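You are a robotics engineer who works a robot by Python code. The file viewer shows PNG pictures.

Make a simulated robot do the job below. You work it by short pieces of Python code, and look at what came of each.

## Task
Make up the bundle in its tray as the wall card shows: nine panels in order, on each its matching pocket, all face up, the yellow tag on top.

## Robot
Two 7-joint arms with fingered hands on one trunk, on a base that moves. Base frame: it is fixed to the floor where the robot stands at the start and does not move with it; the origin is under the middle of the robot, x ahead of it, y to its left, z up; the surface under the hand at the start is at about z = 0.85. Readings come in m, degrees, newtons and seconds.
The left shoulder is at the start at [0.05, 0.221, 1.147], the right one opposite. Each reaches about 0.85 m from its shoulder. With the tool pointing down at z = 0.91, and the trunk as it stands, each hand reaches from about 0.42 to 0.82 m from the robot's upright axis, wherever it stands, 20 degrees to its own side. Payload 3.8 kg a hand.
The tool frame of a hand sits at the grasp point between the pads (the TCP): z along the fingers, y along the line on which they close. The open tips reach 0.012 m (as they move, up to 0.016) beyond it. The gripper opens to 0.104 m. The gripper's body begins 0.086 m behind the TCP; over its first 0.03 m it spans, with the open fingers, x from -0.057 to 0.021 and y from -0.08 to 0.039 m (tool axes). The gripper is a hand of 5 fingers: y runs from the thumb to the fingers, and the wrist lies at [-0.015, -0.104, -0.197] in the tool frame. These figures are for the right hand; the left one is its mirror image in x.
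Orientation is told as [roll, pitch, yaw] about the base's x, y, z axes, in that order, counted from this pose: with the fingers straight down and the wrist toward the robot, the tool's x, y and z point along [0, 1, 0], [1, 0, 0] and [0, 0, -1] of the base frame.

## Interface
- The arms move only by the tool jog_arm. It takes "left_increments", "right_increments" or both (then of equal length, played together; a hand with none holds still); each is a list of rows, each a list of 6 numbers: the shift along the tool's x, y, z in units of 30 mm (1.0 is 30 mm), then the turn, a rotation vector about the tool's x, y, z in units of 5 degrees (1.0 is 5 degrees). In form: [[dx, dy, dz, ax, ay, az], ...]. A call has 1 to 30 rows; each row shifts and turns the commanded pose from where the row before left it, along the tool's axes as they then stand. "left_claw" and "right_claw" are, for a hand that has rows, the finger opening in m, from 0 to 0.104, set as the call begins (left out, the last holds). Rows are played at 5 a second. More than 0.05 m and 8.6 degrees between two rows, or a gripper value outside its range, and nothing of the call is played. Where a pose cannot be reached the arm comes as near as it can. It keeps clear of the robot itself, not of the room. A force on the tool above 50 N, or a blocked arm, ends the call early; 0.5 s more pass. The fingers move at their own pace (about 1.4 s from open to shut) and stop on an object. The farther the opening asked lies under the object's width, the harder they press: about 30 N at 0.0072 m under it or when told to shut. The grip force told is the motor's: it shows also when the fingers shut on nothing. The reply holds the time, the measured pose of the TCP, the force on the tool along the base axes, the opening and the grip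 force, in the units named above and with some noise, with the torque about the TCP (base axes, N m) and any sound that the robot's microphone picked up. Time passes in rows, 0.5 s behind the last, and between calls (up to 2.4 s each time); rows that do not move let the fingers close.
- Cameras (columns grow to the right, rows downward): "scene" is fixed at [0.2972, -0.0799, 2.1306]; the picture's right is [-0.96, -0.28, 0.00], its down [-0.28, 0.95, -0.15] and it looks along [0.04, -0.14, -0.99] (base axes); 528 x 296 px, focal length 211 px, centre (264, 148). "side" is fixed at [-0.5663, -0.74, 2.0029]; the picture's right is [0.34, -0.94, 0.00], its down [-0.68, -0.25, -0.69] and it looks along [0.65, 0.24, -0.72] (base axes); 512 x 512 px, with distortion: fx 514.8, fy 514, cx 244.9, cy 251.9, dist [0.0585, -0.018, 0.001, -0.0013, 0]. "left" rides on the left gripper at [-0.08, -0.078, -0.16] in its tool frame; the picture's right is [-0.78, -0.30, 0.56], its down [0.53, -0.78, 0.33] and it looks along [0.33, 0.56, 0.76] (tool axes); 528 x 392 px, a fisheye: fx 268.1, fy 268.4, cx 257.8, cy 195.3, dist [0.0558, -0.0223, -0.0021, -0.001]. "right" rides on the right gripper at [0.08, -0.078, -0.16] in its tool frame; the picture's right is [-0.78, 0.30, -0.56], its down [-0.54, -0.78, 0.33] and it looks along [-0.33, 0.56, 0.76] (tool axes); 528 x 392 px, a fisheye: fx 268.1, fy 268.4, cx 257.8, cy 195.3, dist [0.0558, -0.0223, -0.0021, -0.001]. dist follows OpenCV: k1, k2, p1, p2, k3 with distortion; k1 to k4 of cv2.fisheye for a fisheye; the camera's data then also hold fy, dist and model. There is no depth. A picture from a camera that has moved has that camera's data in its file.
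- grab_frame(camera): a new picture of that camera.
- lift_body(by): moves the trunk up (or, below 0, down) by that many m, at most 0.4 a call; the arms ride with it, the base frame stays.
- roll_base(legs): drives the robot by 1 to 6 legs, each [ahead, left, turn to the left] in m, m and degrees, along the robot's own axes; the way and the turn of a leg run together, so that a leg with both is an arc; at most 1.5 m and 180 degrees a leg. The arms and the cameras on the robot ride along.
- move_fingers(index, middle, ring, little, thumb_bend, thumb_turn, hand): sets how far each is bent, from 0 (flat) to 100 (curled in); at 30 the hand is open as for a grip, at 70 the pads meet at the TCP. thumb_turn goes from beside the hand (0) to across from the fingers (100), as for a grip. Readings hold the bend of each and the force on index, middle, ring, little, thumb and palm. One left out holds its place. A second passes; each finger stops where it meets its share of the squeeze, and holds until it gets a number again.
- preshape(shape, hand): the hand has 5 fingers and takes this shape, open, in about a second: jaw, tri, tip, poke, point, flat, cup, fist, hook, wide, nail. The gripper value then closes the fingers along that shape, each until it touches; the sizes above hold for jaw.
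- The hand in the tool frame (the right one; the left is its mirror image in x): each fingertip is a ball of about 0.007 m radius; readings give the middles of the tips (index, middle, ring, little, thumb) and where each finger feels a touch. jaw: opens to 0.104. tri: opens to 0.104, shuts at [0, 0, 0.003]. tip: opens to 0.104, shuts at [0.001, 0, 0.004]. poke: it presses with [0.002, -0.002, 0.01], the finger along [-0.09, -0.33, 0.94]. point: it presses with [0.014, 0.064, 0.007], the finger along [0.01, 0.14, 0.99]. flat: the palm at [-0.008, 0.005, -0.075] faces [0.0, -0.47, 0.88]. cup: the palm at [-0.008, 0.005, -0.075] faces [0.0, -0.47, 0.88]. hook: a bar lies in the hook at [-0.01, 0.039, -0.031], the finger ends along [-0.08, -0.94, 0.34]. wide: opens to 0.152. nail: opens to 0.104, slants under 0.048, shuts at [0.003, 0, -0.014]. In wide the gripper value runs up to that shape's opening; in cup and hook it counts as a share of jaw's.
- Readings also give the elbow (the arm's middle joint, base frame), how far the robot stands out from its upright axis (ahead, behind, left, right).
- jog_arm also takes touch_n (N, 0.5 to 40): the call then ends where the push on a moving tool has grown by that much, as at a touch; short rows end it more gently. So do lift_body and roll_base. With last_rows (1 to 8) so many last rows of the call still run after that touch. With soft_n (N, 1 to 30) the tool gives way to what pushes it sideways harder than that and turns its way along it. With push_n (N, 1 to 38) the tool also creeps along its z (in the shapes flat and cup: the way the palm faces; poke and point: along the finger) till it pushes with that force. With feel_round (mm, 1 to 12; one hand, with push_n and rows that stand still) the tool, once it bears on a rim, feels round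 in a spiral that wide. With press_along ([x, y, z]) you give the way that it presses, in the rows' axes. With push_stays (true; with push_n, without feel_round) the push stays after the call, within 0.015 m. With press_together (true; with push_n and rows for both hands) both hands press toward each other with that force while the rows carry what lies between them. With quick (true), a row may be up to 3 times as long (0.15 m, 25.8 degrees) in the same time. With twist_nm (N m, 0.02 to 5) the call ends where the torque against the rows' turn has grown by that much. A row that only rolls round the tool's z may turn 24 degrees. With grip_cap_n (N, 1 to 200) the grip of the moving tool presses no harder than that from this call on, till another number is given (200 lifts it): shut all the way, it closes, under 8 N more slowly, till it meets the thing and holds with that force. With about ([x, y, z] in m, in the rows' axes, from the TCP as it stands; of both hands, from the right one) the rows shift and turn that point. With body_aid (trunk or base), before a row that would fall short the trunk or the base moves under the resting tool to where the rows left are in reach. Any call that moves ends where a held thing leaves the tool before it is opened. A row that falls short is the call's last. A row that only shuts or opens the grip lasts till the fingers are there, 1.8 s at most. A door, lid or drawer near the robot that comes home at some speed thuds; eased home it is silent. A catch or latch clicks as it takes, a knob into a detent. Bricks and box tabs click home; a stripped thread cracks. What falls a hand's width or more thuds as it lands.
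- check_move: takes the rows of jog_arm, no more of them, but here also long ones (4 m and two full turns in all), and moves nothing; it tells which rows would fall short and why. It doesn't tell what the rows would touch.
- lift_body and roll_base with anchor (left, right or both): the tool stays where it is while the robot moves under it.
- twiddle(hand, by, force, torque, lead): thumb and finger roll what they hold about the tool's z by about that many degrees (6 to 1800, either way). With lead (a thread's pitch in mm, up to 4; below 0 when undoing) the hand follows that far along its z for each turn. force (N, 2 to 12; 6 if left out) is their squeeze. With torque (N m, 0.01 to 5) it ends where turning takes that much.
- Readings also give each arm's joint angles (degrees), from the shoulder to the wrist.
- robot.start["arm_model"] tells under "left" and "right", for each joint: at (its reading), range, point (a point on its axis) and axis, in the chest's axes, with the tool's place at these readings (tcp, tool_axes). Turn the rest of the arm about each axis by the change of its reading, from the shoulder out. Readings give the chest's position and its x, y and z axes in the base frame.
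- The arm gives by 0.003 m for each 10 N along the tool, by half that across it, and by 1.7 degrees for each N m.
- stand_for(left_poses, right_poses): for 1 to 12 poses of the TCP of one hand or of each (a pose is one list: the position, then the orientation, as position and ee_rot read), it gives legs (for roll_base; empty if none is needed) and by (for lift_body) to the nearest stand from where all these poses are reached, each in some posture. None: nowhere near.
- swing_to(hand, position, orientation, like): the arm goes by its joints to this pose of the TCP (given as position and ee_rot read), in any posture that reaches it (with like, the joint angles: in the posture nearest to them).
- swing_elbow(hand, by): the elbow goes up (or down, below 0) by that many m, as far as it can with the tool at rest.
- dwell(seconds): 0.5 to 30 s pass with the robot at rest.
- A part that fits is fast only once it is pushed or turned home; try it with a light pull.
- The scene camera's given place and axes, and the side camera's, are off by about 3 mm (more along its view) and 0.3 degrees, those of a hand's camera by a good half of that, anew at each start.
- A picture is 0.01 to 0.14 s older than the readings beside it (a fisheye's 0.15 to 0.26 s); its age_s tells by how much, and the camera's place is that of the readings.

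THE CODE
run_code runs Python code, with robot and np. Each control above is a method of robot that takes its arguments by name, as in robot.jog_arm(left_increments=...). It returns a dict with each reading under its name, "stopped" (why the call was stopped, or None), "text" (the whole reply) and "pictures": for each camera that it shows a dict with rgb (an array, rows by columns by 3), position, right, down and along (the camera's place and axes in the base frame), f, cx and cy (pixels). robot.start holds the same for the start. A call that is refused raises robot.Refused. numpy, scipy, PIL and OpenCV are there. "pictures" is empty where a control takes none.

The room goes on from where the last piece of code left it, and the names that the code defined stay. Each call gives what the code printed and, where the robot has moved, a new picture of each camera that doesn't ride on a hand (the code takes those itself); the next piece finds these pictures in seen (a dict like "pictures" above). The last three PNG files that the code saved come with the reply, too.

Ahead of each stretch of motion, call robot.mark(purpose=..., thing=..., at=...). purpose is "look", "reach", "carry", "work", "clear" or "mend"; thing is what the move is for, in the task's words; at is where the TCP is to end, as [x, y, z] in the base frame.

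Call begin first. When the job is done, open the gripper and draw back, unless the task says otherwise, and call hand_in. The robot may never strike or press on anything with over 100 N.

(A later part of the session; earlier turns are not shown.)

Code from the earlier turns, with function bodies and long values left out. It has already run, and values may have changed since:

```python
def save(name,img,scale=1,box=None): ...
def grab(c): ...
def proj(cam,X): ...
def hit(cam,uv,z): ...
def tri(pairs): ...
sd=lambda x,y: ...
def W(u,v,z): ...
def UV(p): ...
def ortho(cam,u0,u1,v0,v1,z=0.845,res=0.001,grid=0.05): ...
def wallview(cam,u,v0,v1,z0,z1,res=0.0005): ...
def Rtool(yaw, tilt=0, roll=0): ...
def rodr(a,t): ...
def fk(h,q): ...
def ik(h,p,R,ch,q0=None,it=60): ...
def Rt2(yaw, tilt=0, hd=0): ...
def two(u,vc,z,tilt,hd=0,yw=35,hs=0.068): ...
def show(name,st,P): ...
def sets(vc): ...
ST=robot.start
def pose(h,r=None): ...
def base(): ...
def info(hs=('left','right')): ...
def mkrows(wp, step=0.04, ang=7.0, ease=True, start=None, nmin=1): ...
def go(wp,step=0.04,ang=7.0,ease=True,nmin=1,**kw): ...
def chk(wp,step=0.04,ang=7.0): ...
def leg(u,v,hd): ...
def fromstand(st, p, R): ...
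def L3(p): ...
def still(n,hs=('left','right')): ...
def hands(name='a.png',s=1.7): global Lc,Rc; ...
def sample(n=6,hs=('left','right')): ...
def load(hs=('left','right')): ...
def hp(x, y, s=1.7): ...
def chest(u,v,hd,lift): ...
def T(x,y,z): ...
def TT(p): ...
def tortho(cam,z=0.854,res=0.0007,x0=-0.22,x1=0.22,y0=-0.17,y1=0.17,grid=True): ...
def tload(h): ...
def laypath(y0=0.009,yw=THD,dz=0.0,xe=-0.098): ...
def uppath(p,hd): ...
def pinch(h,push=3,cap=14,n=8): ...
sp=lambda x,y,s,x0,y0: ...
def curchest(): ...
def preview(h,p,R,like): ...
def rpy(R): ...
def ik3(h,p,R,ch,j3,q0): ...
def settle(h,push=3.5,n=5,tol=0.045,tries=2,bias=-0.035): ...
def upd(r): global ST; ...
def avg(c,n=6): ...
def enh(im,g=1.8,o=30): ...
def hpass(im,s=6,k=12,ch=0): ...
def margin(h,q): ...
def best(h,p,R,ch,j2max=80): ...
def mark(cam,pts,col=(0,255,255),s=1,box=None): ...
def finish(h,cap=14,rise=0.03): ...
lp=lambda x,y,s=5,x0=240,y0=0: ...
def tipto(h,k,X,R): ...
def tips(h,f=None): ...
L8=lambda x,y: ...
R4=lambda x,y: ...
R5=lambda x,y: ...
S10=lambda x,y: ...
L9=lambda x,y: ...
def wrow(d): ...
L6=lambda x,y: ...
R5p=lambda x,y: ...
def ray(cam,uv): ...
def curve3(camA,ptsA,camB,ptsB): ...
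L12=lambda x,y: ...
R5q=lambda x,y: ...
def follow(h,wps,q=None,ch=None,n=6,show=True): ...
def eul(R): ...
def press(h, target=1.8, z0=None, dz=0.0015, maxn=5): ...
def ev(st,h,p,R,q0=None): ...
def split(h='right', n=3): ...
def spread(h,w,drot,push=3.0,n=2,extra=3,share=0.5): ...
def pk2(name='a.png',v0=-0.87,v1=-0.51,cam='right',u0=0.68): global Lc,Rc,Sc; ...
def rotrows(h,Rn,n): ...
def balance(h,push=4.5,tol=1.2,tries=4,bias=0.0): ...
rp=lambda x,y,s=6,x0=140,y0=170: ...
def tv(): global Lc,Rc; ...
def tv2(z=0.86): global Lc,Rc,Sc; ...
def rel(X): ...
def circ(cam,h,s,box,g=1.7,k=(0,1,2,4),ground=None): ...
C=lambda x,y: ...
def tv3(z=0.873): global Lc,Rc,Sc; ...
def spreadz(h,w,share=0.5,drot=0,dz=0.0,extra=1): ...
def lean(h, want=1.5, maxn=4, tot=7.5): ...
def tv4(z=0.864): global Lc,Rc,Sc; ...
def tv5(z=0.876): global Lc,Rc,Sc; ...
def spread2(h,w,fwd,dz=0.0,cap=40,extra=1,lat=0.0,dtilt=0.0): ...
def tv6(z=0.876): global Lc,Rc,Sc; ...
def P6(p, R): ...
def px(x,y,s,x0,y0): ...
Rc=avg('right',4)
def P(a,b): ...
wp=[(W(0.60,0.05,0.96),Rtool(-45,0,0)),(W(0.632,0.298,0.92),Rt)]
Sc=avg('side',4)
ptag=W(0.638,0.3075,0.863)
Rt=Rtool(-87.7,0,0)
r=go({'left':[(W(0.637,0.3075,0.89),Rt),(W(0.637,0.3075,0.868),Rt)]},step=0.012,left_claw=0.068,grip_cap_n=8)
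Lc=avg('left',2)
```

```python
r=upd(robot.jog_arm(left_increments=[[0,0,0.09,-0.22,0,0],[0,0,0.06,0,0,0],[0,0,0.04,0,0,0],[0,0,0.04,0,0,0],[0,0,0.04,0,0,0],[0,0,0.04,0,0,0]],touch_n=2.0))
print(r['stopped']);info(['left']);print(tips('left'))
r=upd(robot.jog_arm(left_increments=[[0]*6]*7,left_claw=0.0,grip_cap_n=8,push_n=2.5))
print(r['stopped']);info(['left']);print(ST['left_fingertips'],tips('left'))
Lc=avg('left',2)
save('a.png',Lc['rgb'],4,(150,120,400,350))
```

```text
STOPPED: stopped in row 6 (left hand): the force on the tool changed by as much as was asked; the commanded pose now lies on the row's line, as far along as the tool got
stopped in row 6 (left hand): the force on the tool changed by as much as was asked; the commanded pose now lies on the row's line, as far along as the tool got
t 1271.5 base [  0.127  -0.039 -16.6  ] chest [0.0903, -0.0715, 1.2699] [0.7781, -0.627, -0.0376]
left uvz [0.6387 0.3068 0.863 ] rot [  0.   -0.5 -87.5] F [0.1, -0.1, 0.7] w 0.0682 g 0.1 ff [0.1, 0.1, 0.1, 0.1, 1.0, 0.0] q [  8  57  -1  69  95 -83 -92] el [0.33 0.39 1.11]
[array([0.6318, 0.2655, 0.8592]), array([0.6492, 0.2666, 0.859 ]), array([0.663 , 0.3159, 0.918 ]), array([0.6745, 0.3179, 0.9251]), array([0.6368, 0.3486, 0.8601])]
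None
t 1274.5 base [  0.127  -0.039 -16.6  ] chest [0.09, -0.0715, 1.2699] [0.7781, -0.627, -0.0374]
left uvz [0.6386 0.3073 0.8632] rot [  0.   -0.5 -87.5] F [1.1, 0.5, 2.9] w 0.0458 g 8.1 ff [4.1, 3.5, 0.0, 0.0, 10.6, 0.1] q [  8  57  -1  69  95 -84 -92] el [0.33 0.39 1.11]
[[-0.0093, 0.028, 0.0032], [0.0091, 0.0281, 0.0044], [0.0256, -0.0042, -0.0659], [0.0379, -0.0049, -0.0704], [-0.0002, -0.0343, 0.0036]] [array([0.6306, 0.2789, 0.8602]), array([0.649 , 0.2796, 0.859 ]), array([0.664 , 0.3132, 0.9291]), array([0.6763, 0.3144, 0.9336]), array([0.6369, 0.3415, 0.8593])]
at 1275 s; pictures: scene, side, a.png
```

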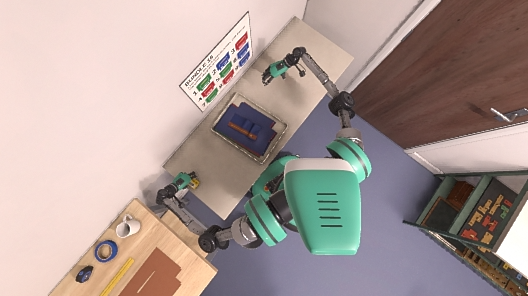

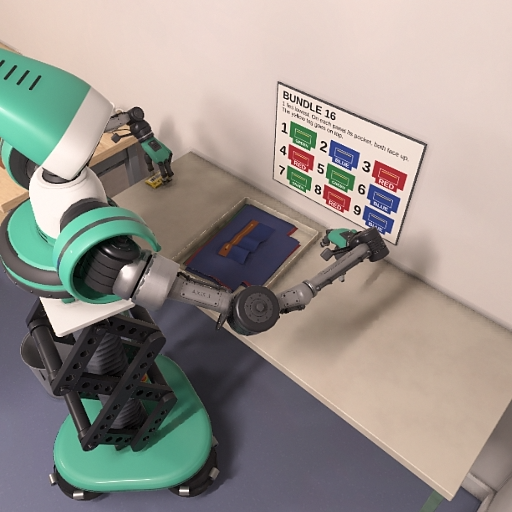

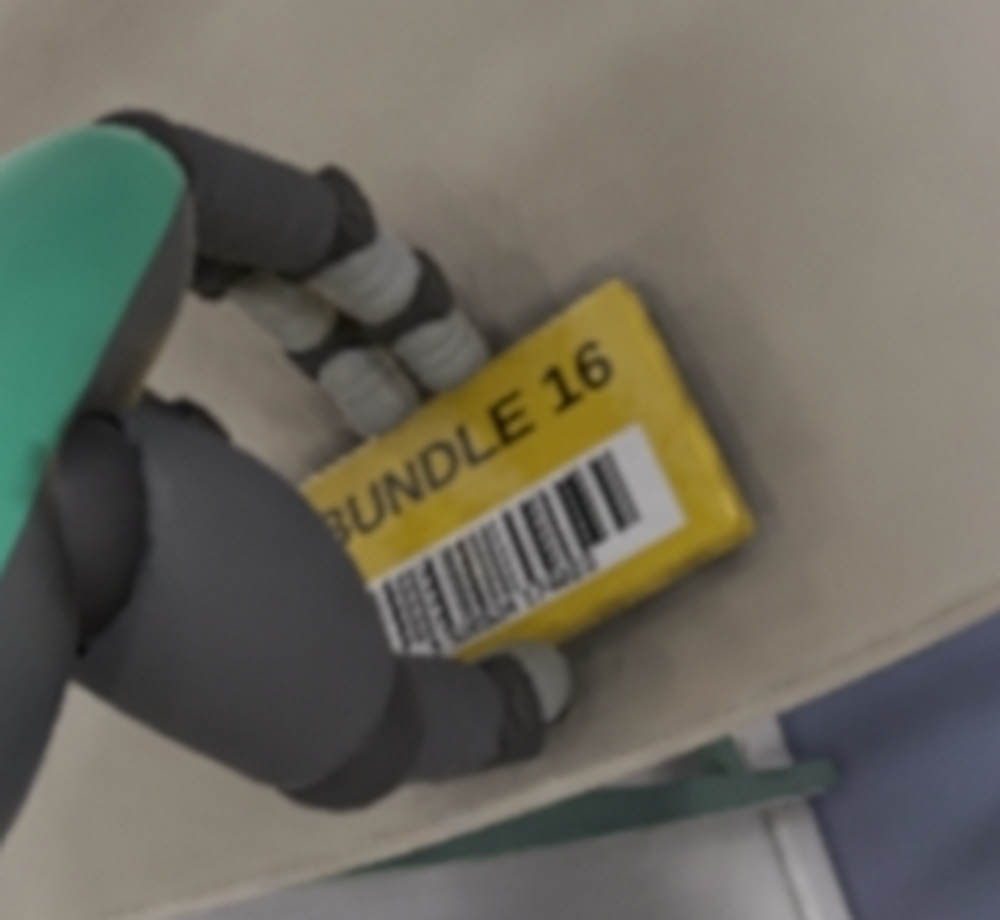

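```python
pplace=T(0.005,0.008,0.892)
robot.mark(purpose='carry',thing='yellow tag',at=[float(x) for x in pplace])
r=upd(robot.jog_arm(left_increments=[[0,0,-0.2,0,0,0]]+[[0,0,-0.267,0,0,0]]*4+[[0]*6]*2))
print(r['stopped']);info(['left']);print(ST['left_mean force'],ST['left_fingertips'])
Lc=avg('left',2);Sc=avg('side',2)
save('a.png',Lc['rgb'],4,(150,120,400,350))
save('b.png',Sc['rgb'],10,(120,130,200,205))
```

```text
None
t 1276.0 base [  0.127  -0.039 -16.6  ] chest [0.0904, -0.0714, 1.2699] [0.7781, -0.6271, -0.0376]
left uvz [0.6388 0.3081 0.8998] rot [  0.   -0.6 -87.5] F [0.8, 0.4, 0.2] w 0.0457 g 7.9 ff [4.2, 3.7, 0.0, 0.0, 7.8, 0.0] q [  6  60   2  74  97 -86 -88] el [0.32 0.4  1.12]
[-0.2, 0.18, -0.1] [[-0.0093, 0.028, 0.0032], [0.0091, 0.0281, 0.0044], [0.0256, -0.0042, -0.0659], [0.0379, -0.0049, -0.0704], [-0.0002, -0.0343, 0.0036]]
at 1276 s; pictures: scene, side, a.png, b.png
```

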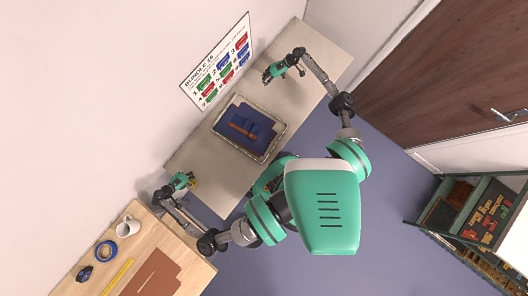

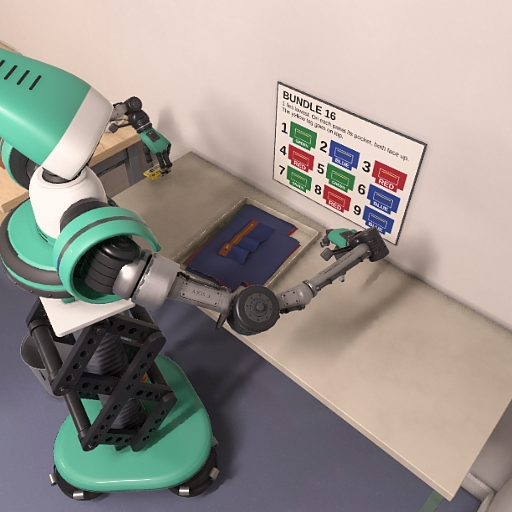

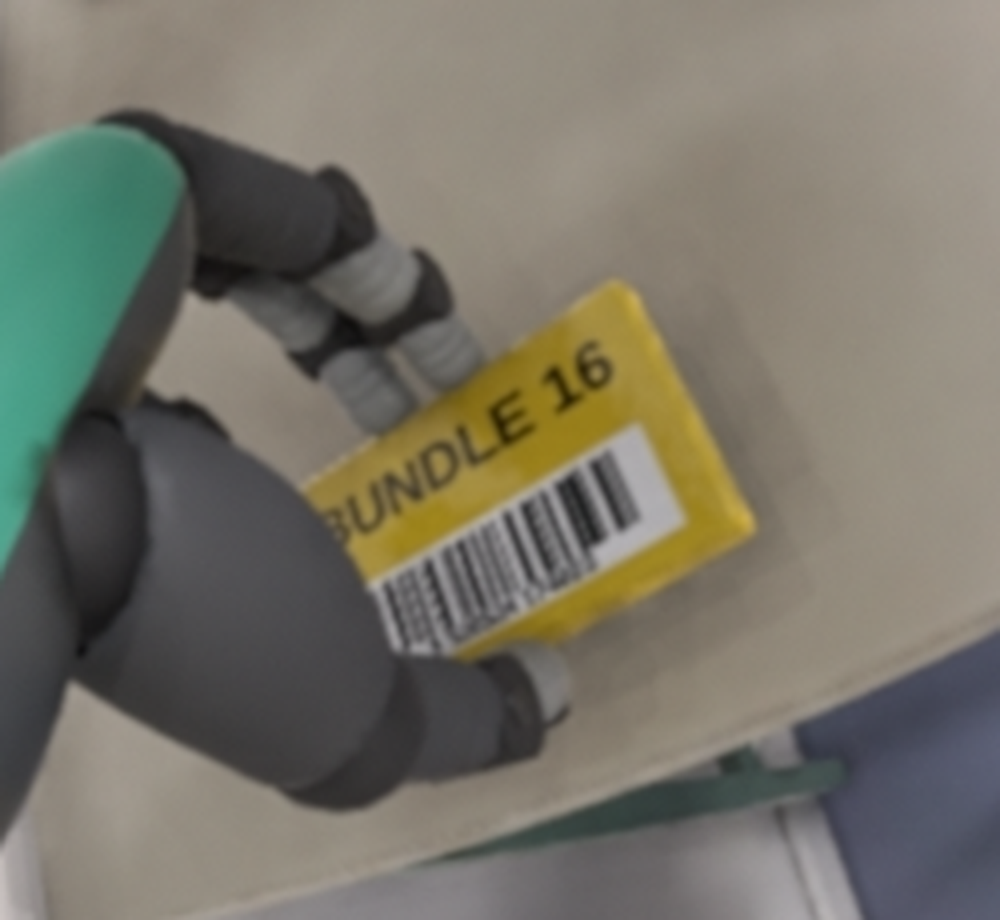

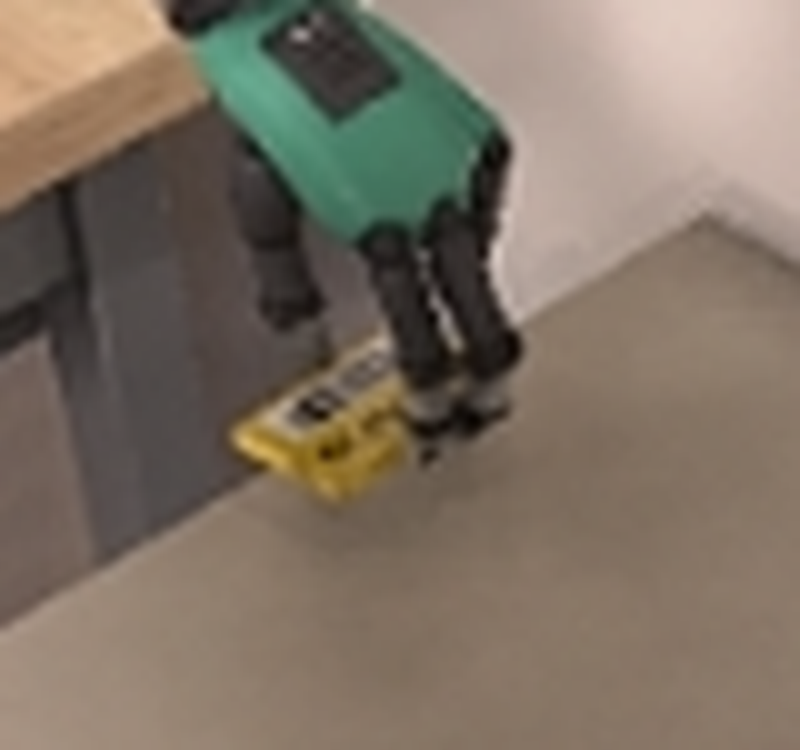

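```python
Rp=Rtool(-83,0,0)
wp=[(W(0.62,0.15,0.945),Rtool(-86,0,0)),(T(0.008,0.03,0.935),Rp),(T(0.008,0.009,0.92),Rp)]
r=chk({'left':wp})
if 'every row is in reach' in r['text']:
    r=go({'left':wp},step=0.035)
    print(r['stopped'])
info(['left']);print(np.round(TT(pose('left')[0]),4))
tv6(0.88)
save('c.png',enh(Lc['rgb'],1.6,0),2.5)
```

```text
every row is in reach
left fingertips at the last pose, as now bent (base frame): [[0.471, -0.382, 0.918], [0.488, -0.387, 0.918], [0.512, -0.36, 0.988], [0.524, -0.362, 0.993], [0.496, -0.325, 0.919]]
None
t 1279.6 base [  0.127  -0.039 -16.6  ] chest [0.0904, -0.0716, 1.2699] [0.7781, -0.627, -0.0377]
left uvz [ 0.5865 -0.148   0.9232] rot [ -0.   -0.5 -83.2] F [-1.2, -0.1, 0.5] w 0.0457 g 8.1 ff [4.1, 3.6, 0.0, 0.1, 7.6, 0.0] q [ 34  24 -38  97  55 -73 -27] el [0.4  0.22 1.04]
[0.0071 0.0085 0.9232]
at 1280 s; pictures: scene, side, a.png, b.png, c.png
```

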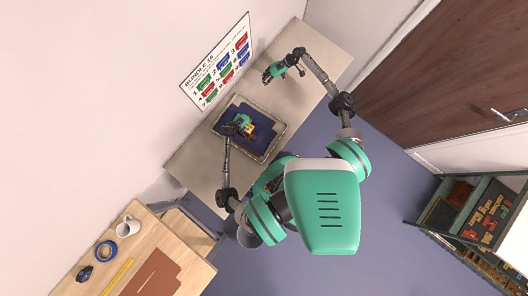

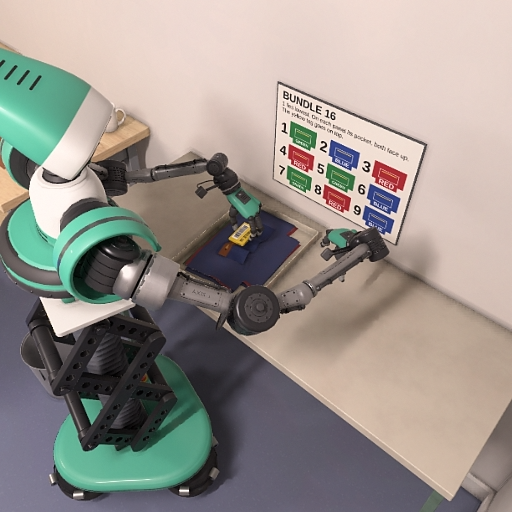

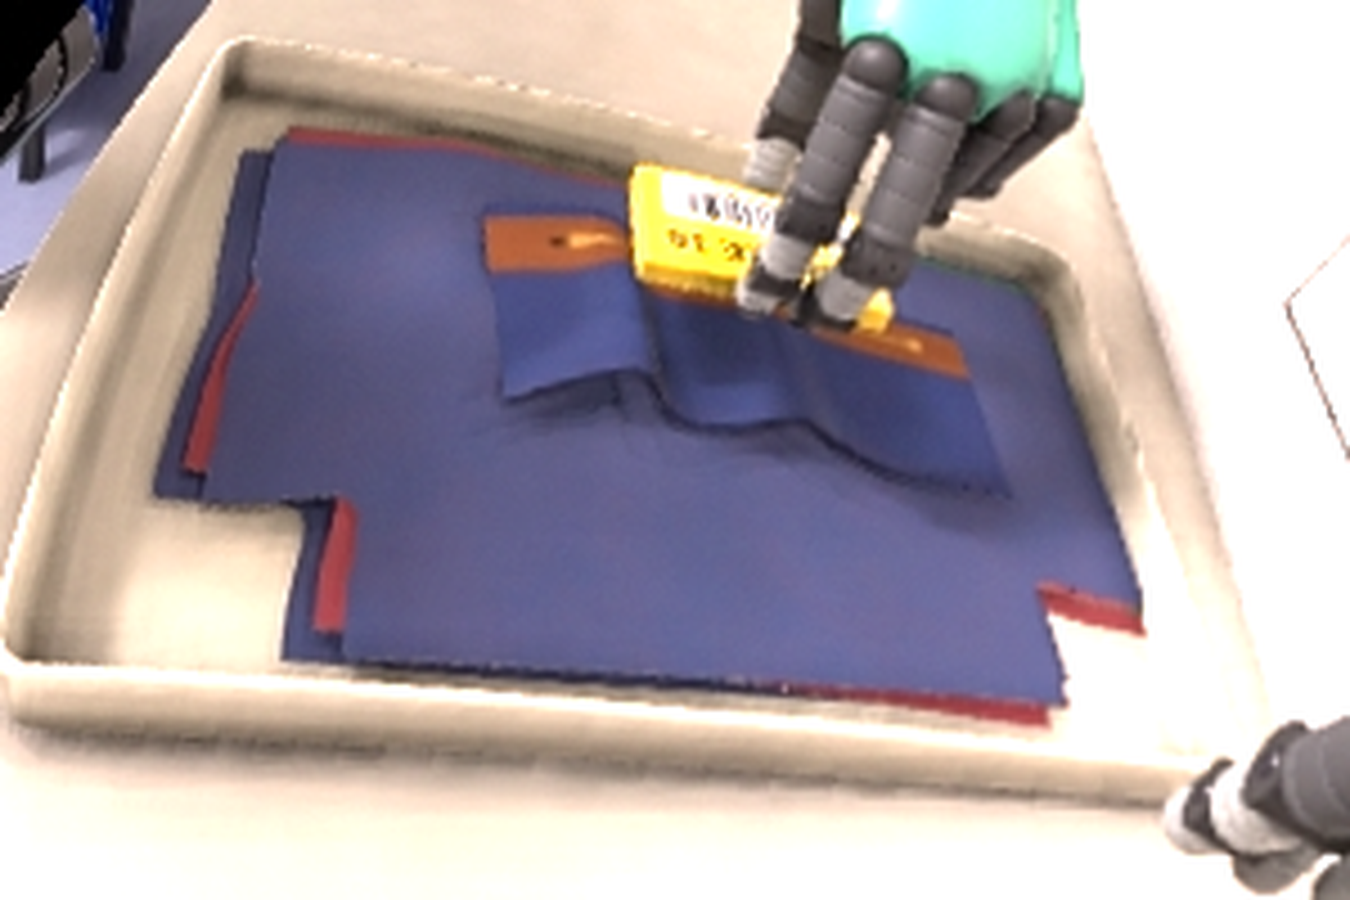

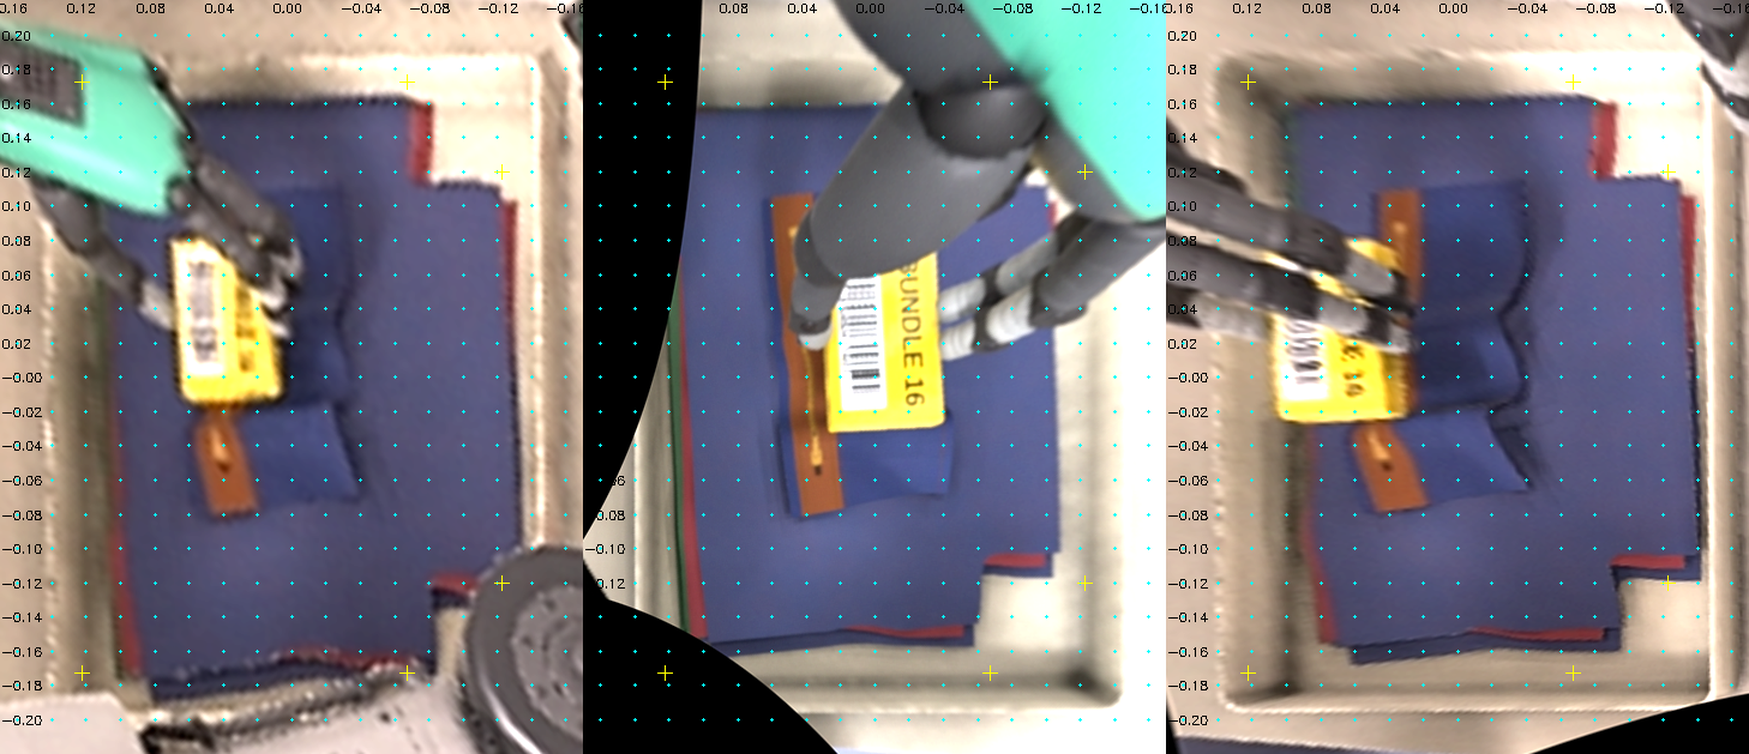

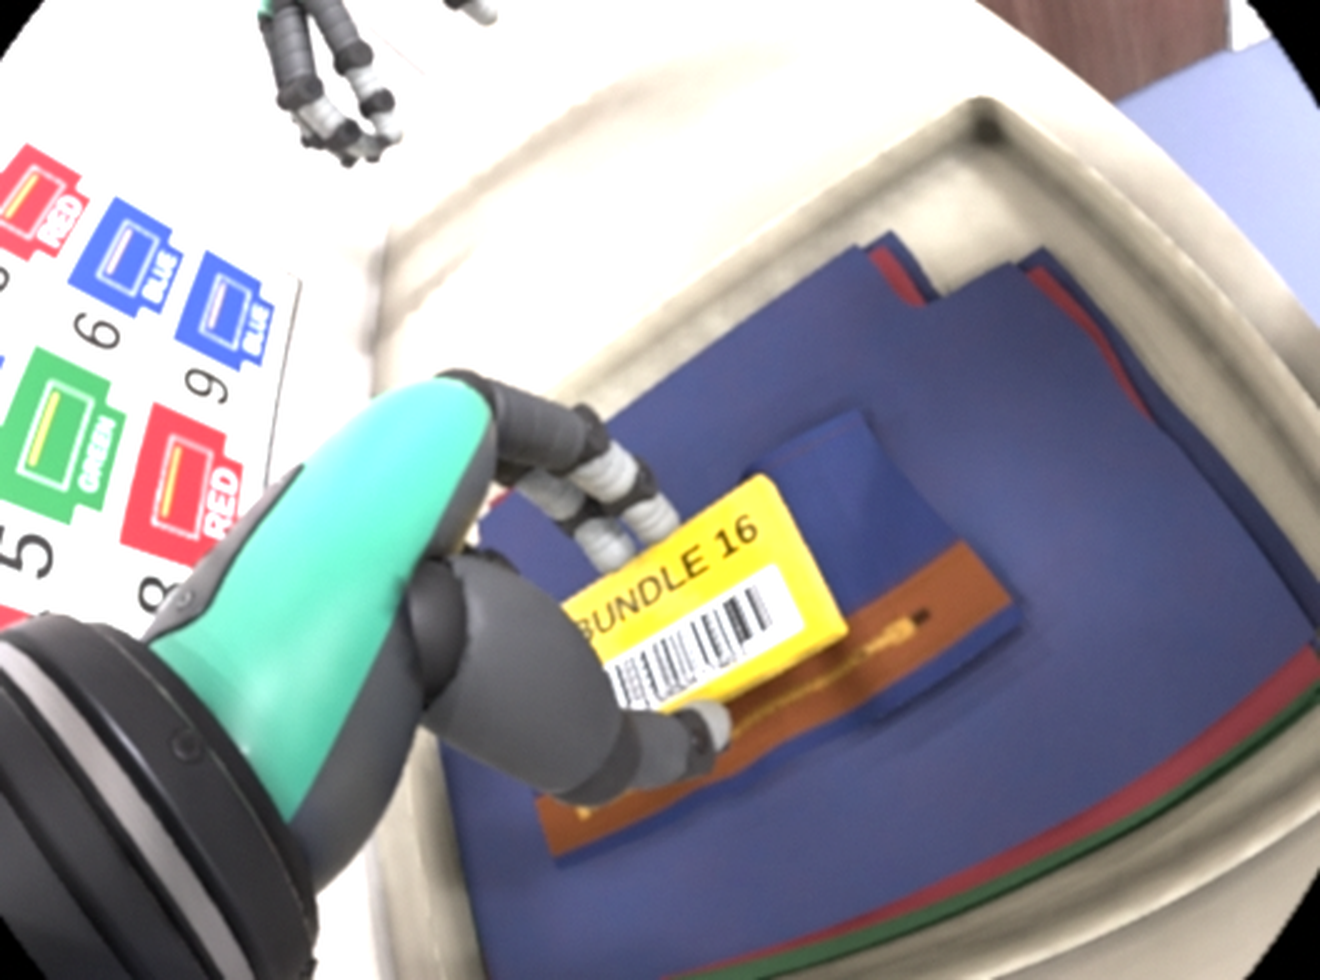

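```python
for nm,a,b in [('near right corner',(505,402),(860,410)),('crest right',(647,372),(752,468)),('zip/crest',(628,248),(852,665))]:
    r=tri([(Rc,px(*a,4.5,0,0)),(Lc,px(*b,2.5,0,0))]);print(nm,np.round(TT(r[0]),4),r[1])
wp=[(T(0.008,0.009,0.909),Rp),(T(0.003,0.009,0.895),Rp)]
r=go({'left':wp},step=0.006,ease=False)
upd(robot.jog_arm(**still(2,['left'])))
print(r['stopped'],ST['left_mean force'],np.round(TT(pose('left')[0]),4),ST['left_gripper_width'])
tv6(0.88)
save('c.png',enh(Lc['rgb'],1.6,0),2.5)
```

```text
near right corner [-0.0665 -0.0417  0.8786] [array([-1.3, -0.2]), array([-1.8,  0.9])]
crest right [-0.0262 -0.0349  0.8944] [array([-1.1, -0. ]), array([-1.6,  0.6])]
zip/crest [-0.0293  0.0383  0.8858] [array([-0.6, -0. ]), array([-1.2,  0.4])]
None [-0.1, 0.06, -0.2] [0.0029 0.0101 0.8935] 0.0457
at 1282 s; pictures: scene, side, a.png, b.png, c.png
```

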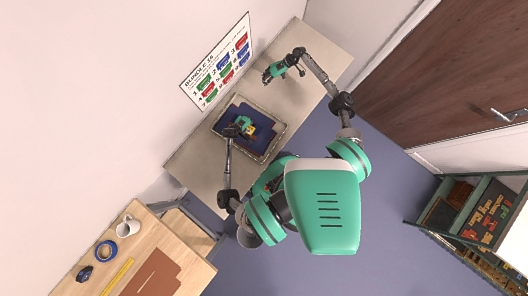

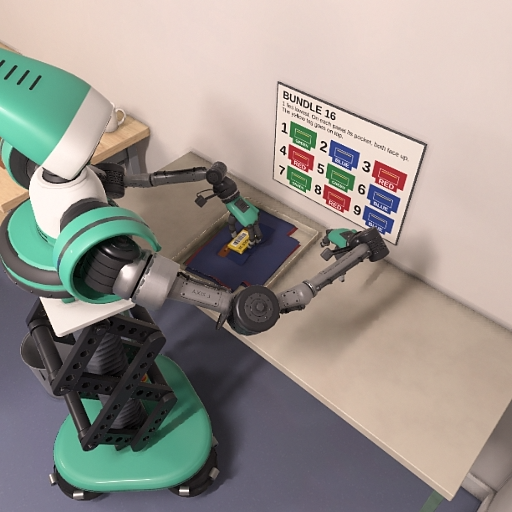

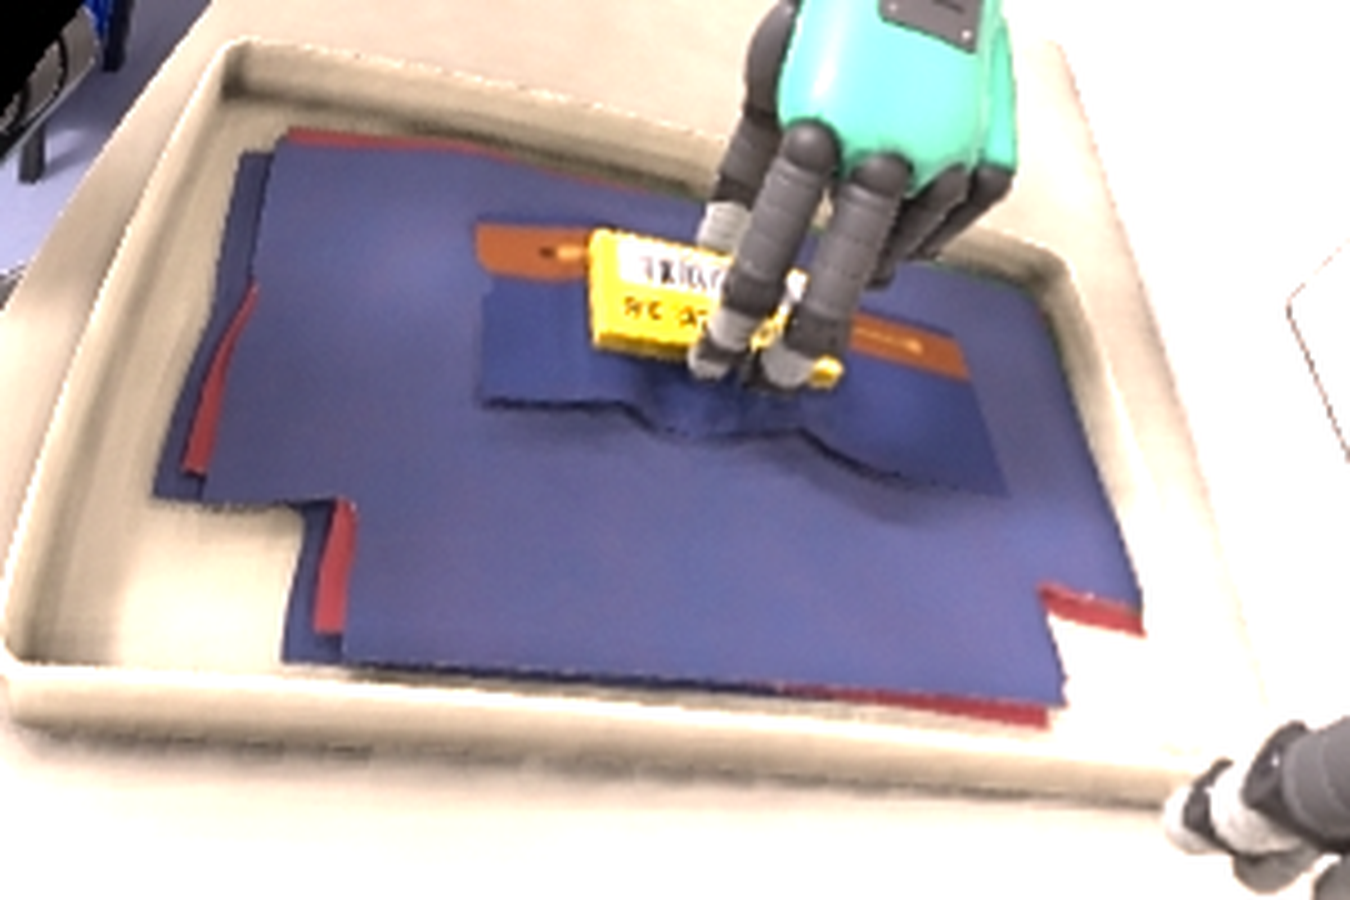

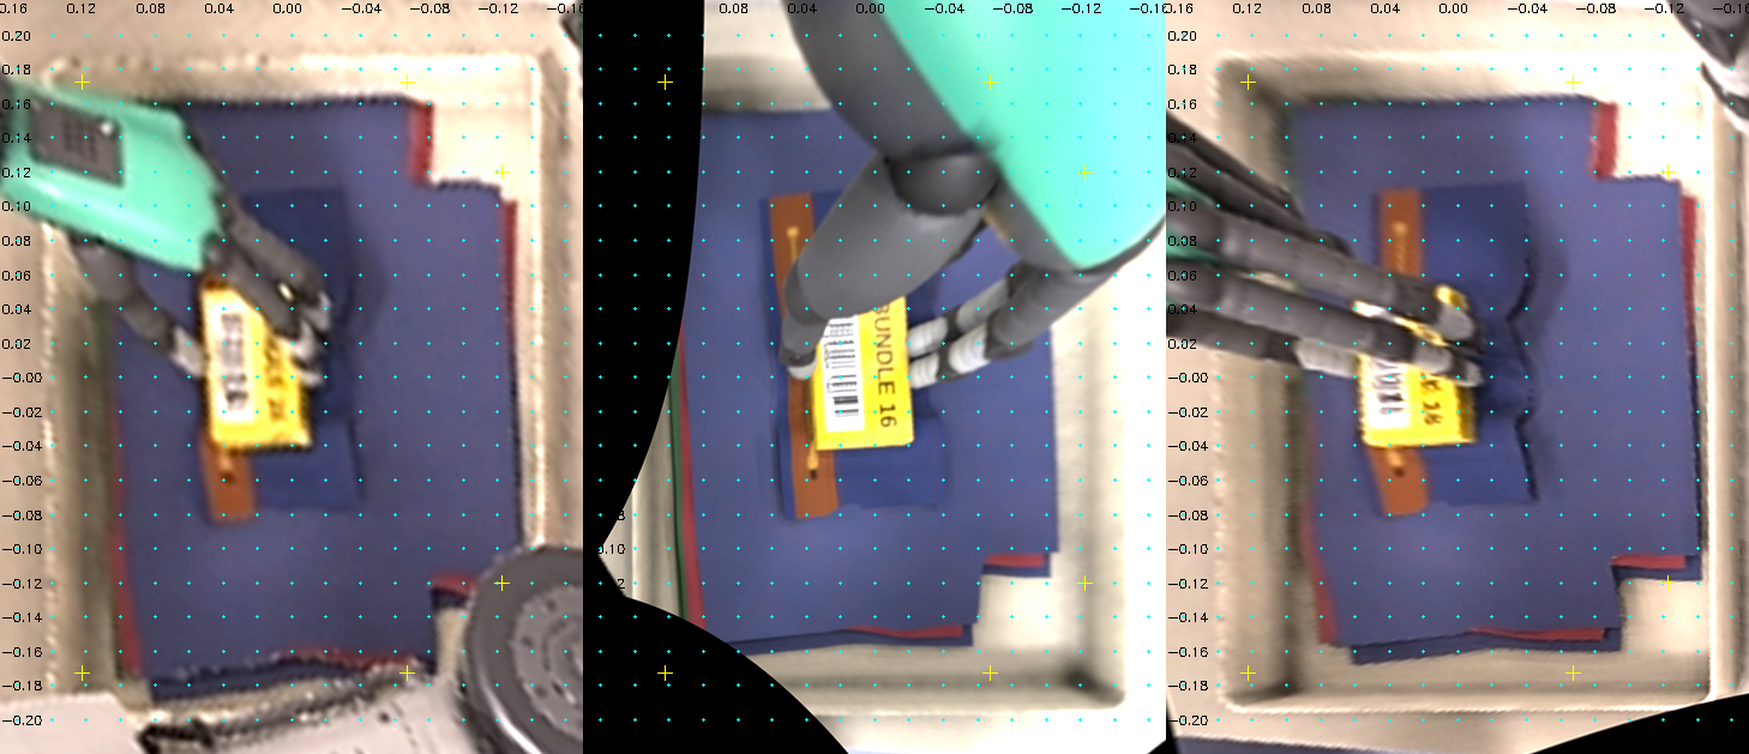

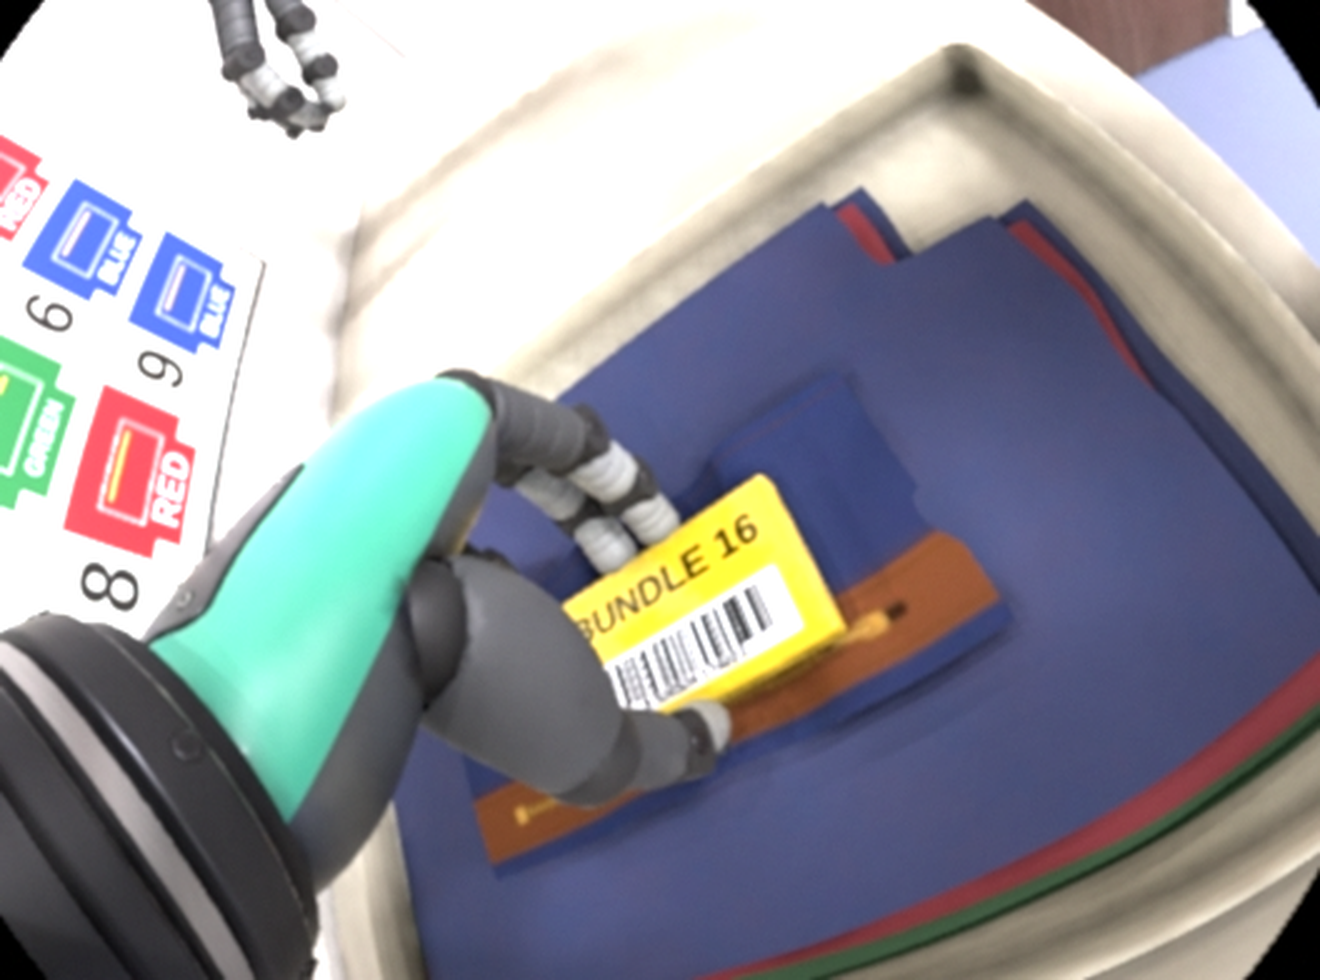

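```python
r=go({'left':[(T(0.002,0.010,0.8885),Rp)]},step=0.003,ease=False)
upd(robot.jog_arm(**still(3,['left'])))
print(r['stopped'],ST['left_mean force'],np.round(TT(pose('left')[0]),4),ST['left_gripper_width'])
tv6(0.878)
save('c.png',enh(Lc['rgb'],1.6,0),2.5)
```

```text
None [-0.08, -0.16, -0.13] [0.0011 0.0103 0.8888] 0.0457
at 1283 s; pictures: scene, side, a.png, b.png, c.png
```

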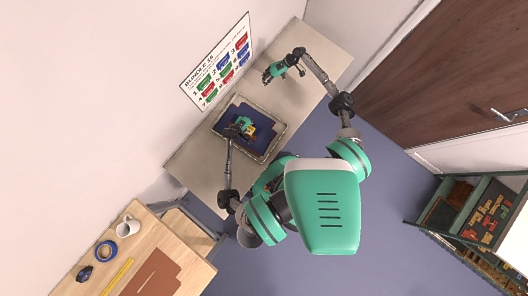

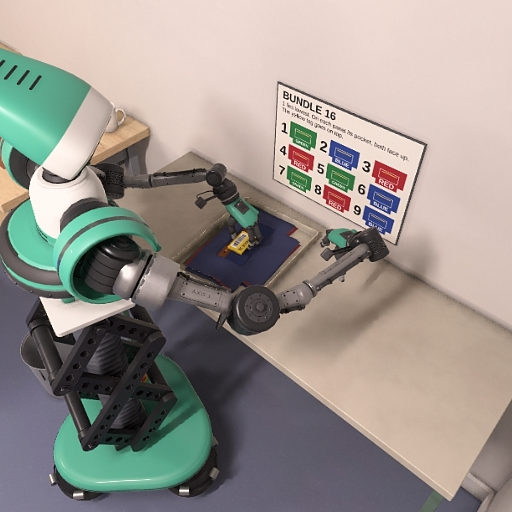

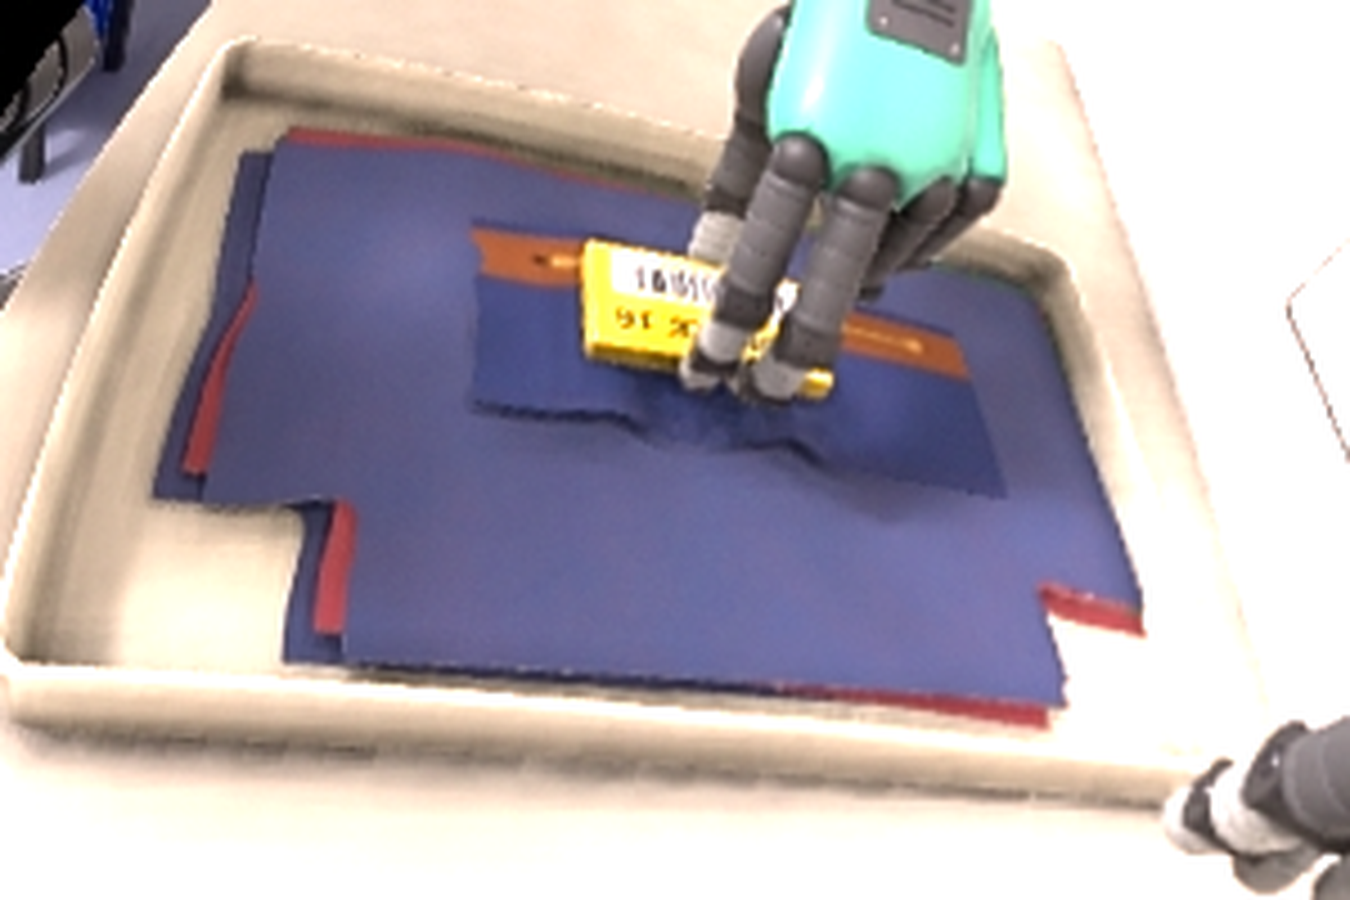

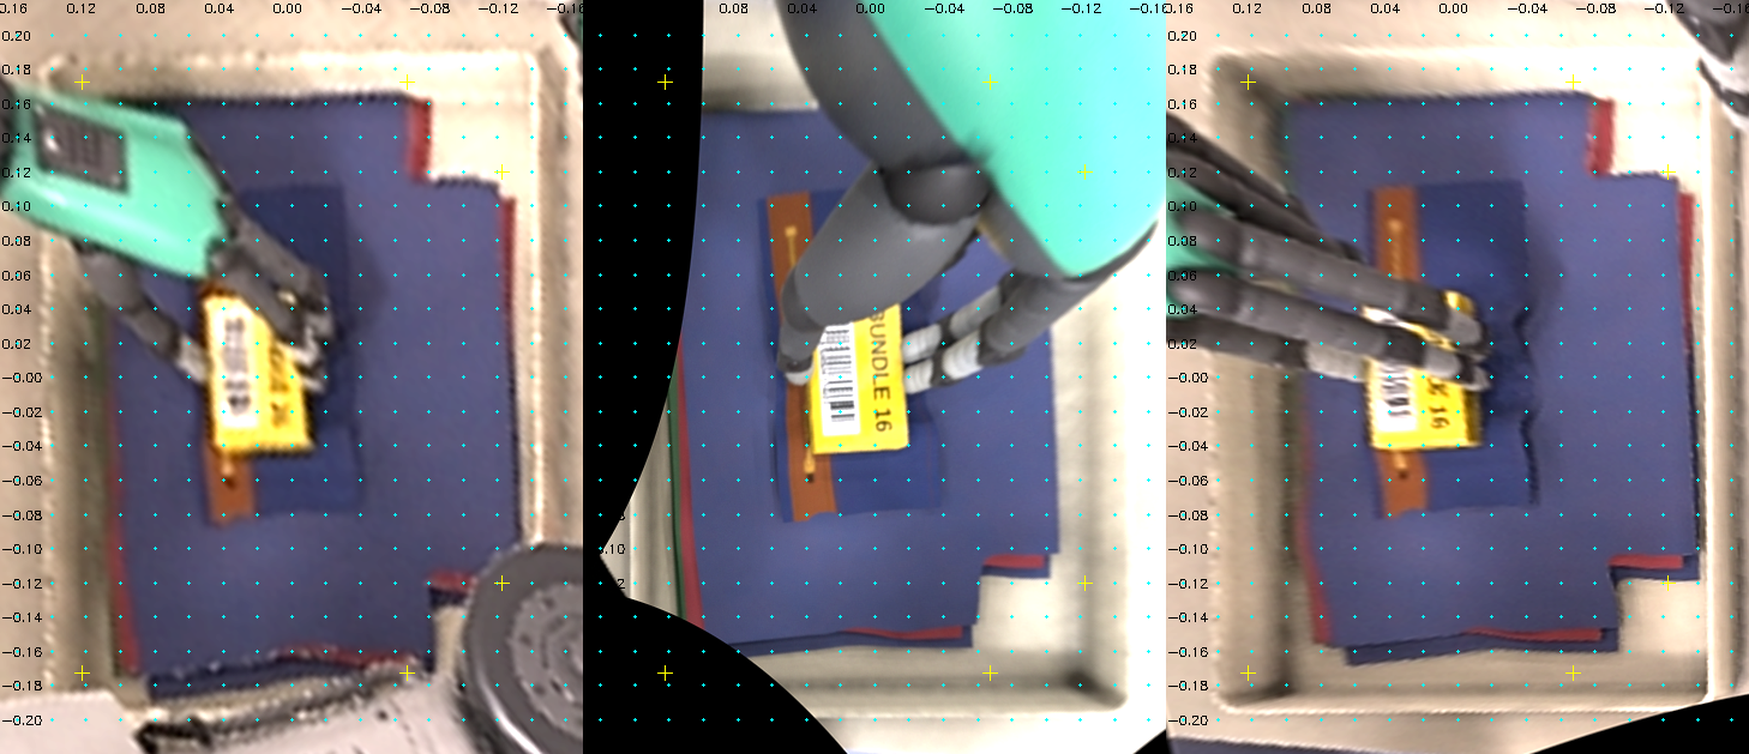

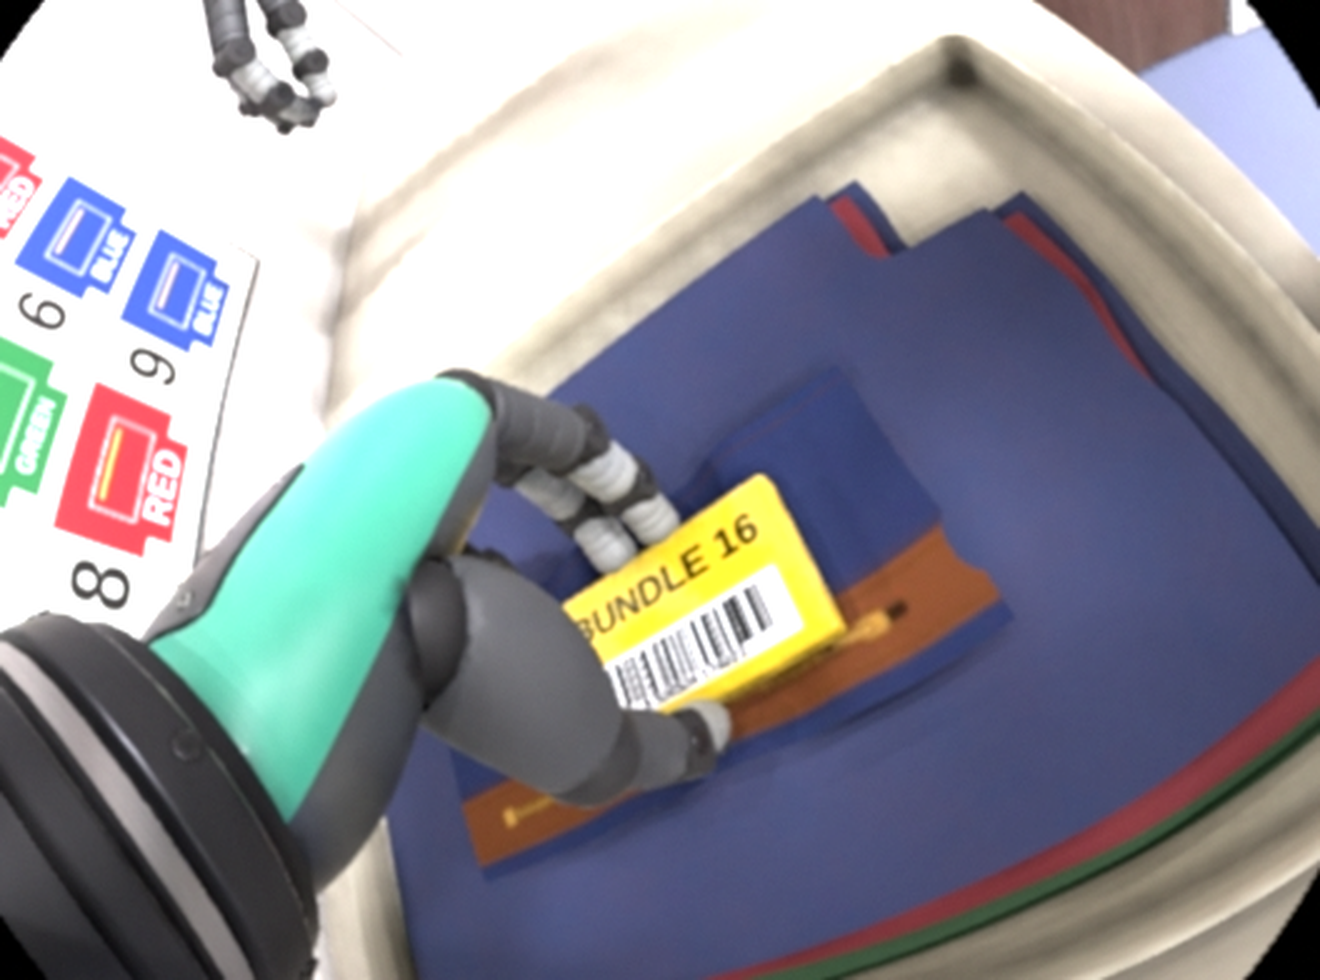

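```python
r=go({'left':[(T(0.0015,0.010,0.8858),Rp)]},step=0.003,ease=False)
robot.mark(purpose='clear',thing='yellow tag',at=[float(x) for x in T(0.0,0.012,0.95)])
r=upd(robot.jog_arm(left_increments=[[0]*6]*3,left_claw=0.068,grip_cap_n=8))
print(r['stopped'],ST['left_mean force'],np.round(TT(pose('left')[0]),4),ST['left_gripper_width'],ST['left_grasp_force'],ST['left_finger forces'])
tv6(0.878)
save('c.png',enh(Lc['rgb'],1.6,0),2.5)
```

```text
None [-0.02, 0.01, -0.08] [0.0017 0.0095 0.8854] 0.0678 0.1 [0.1, 0.1, 0.1, 0.0, 0.1, 0.0]
at 1286 s; pictures: scene, side, a.png, b.png, c.png
```

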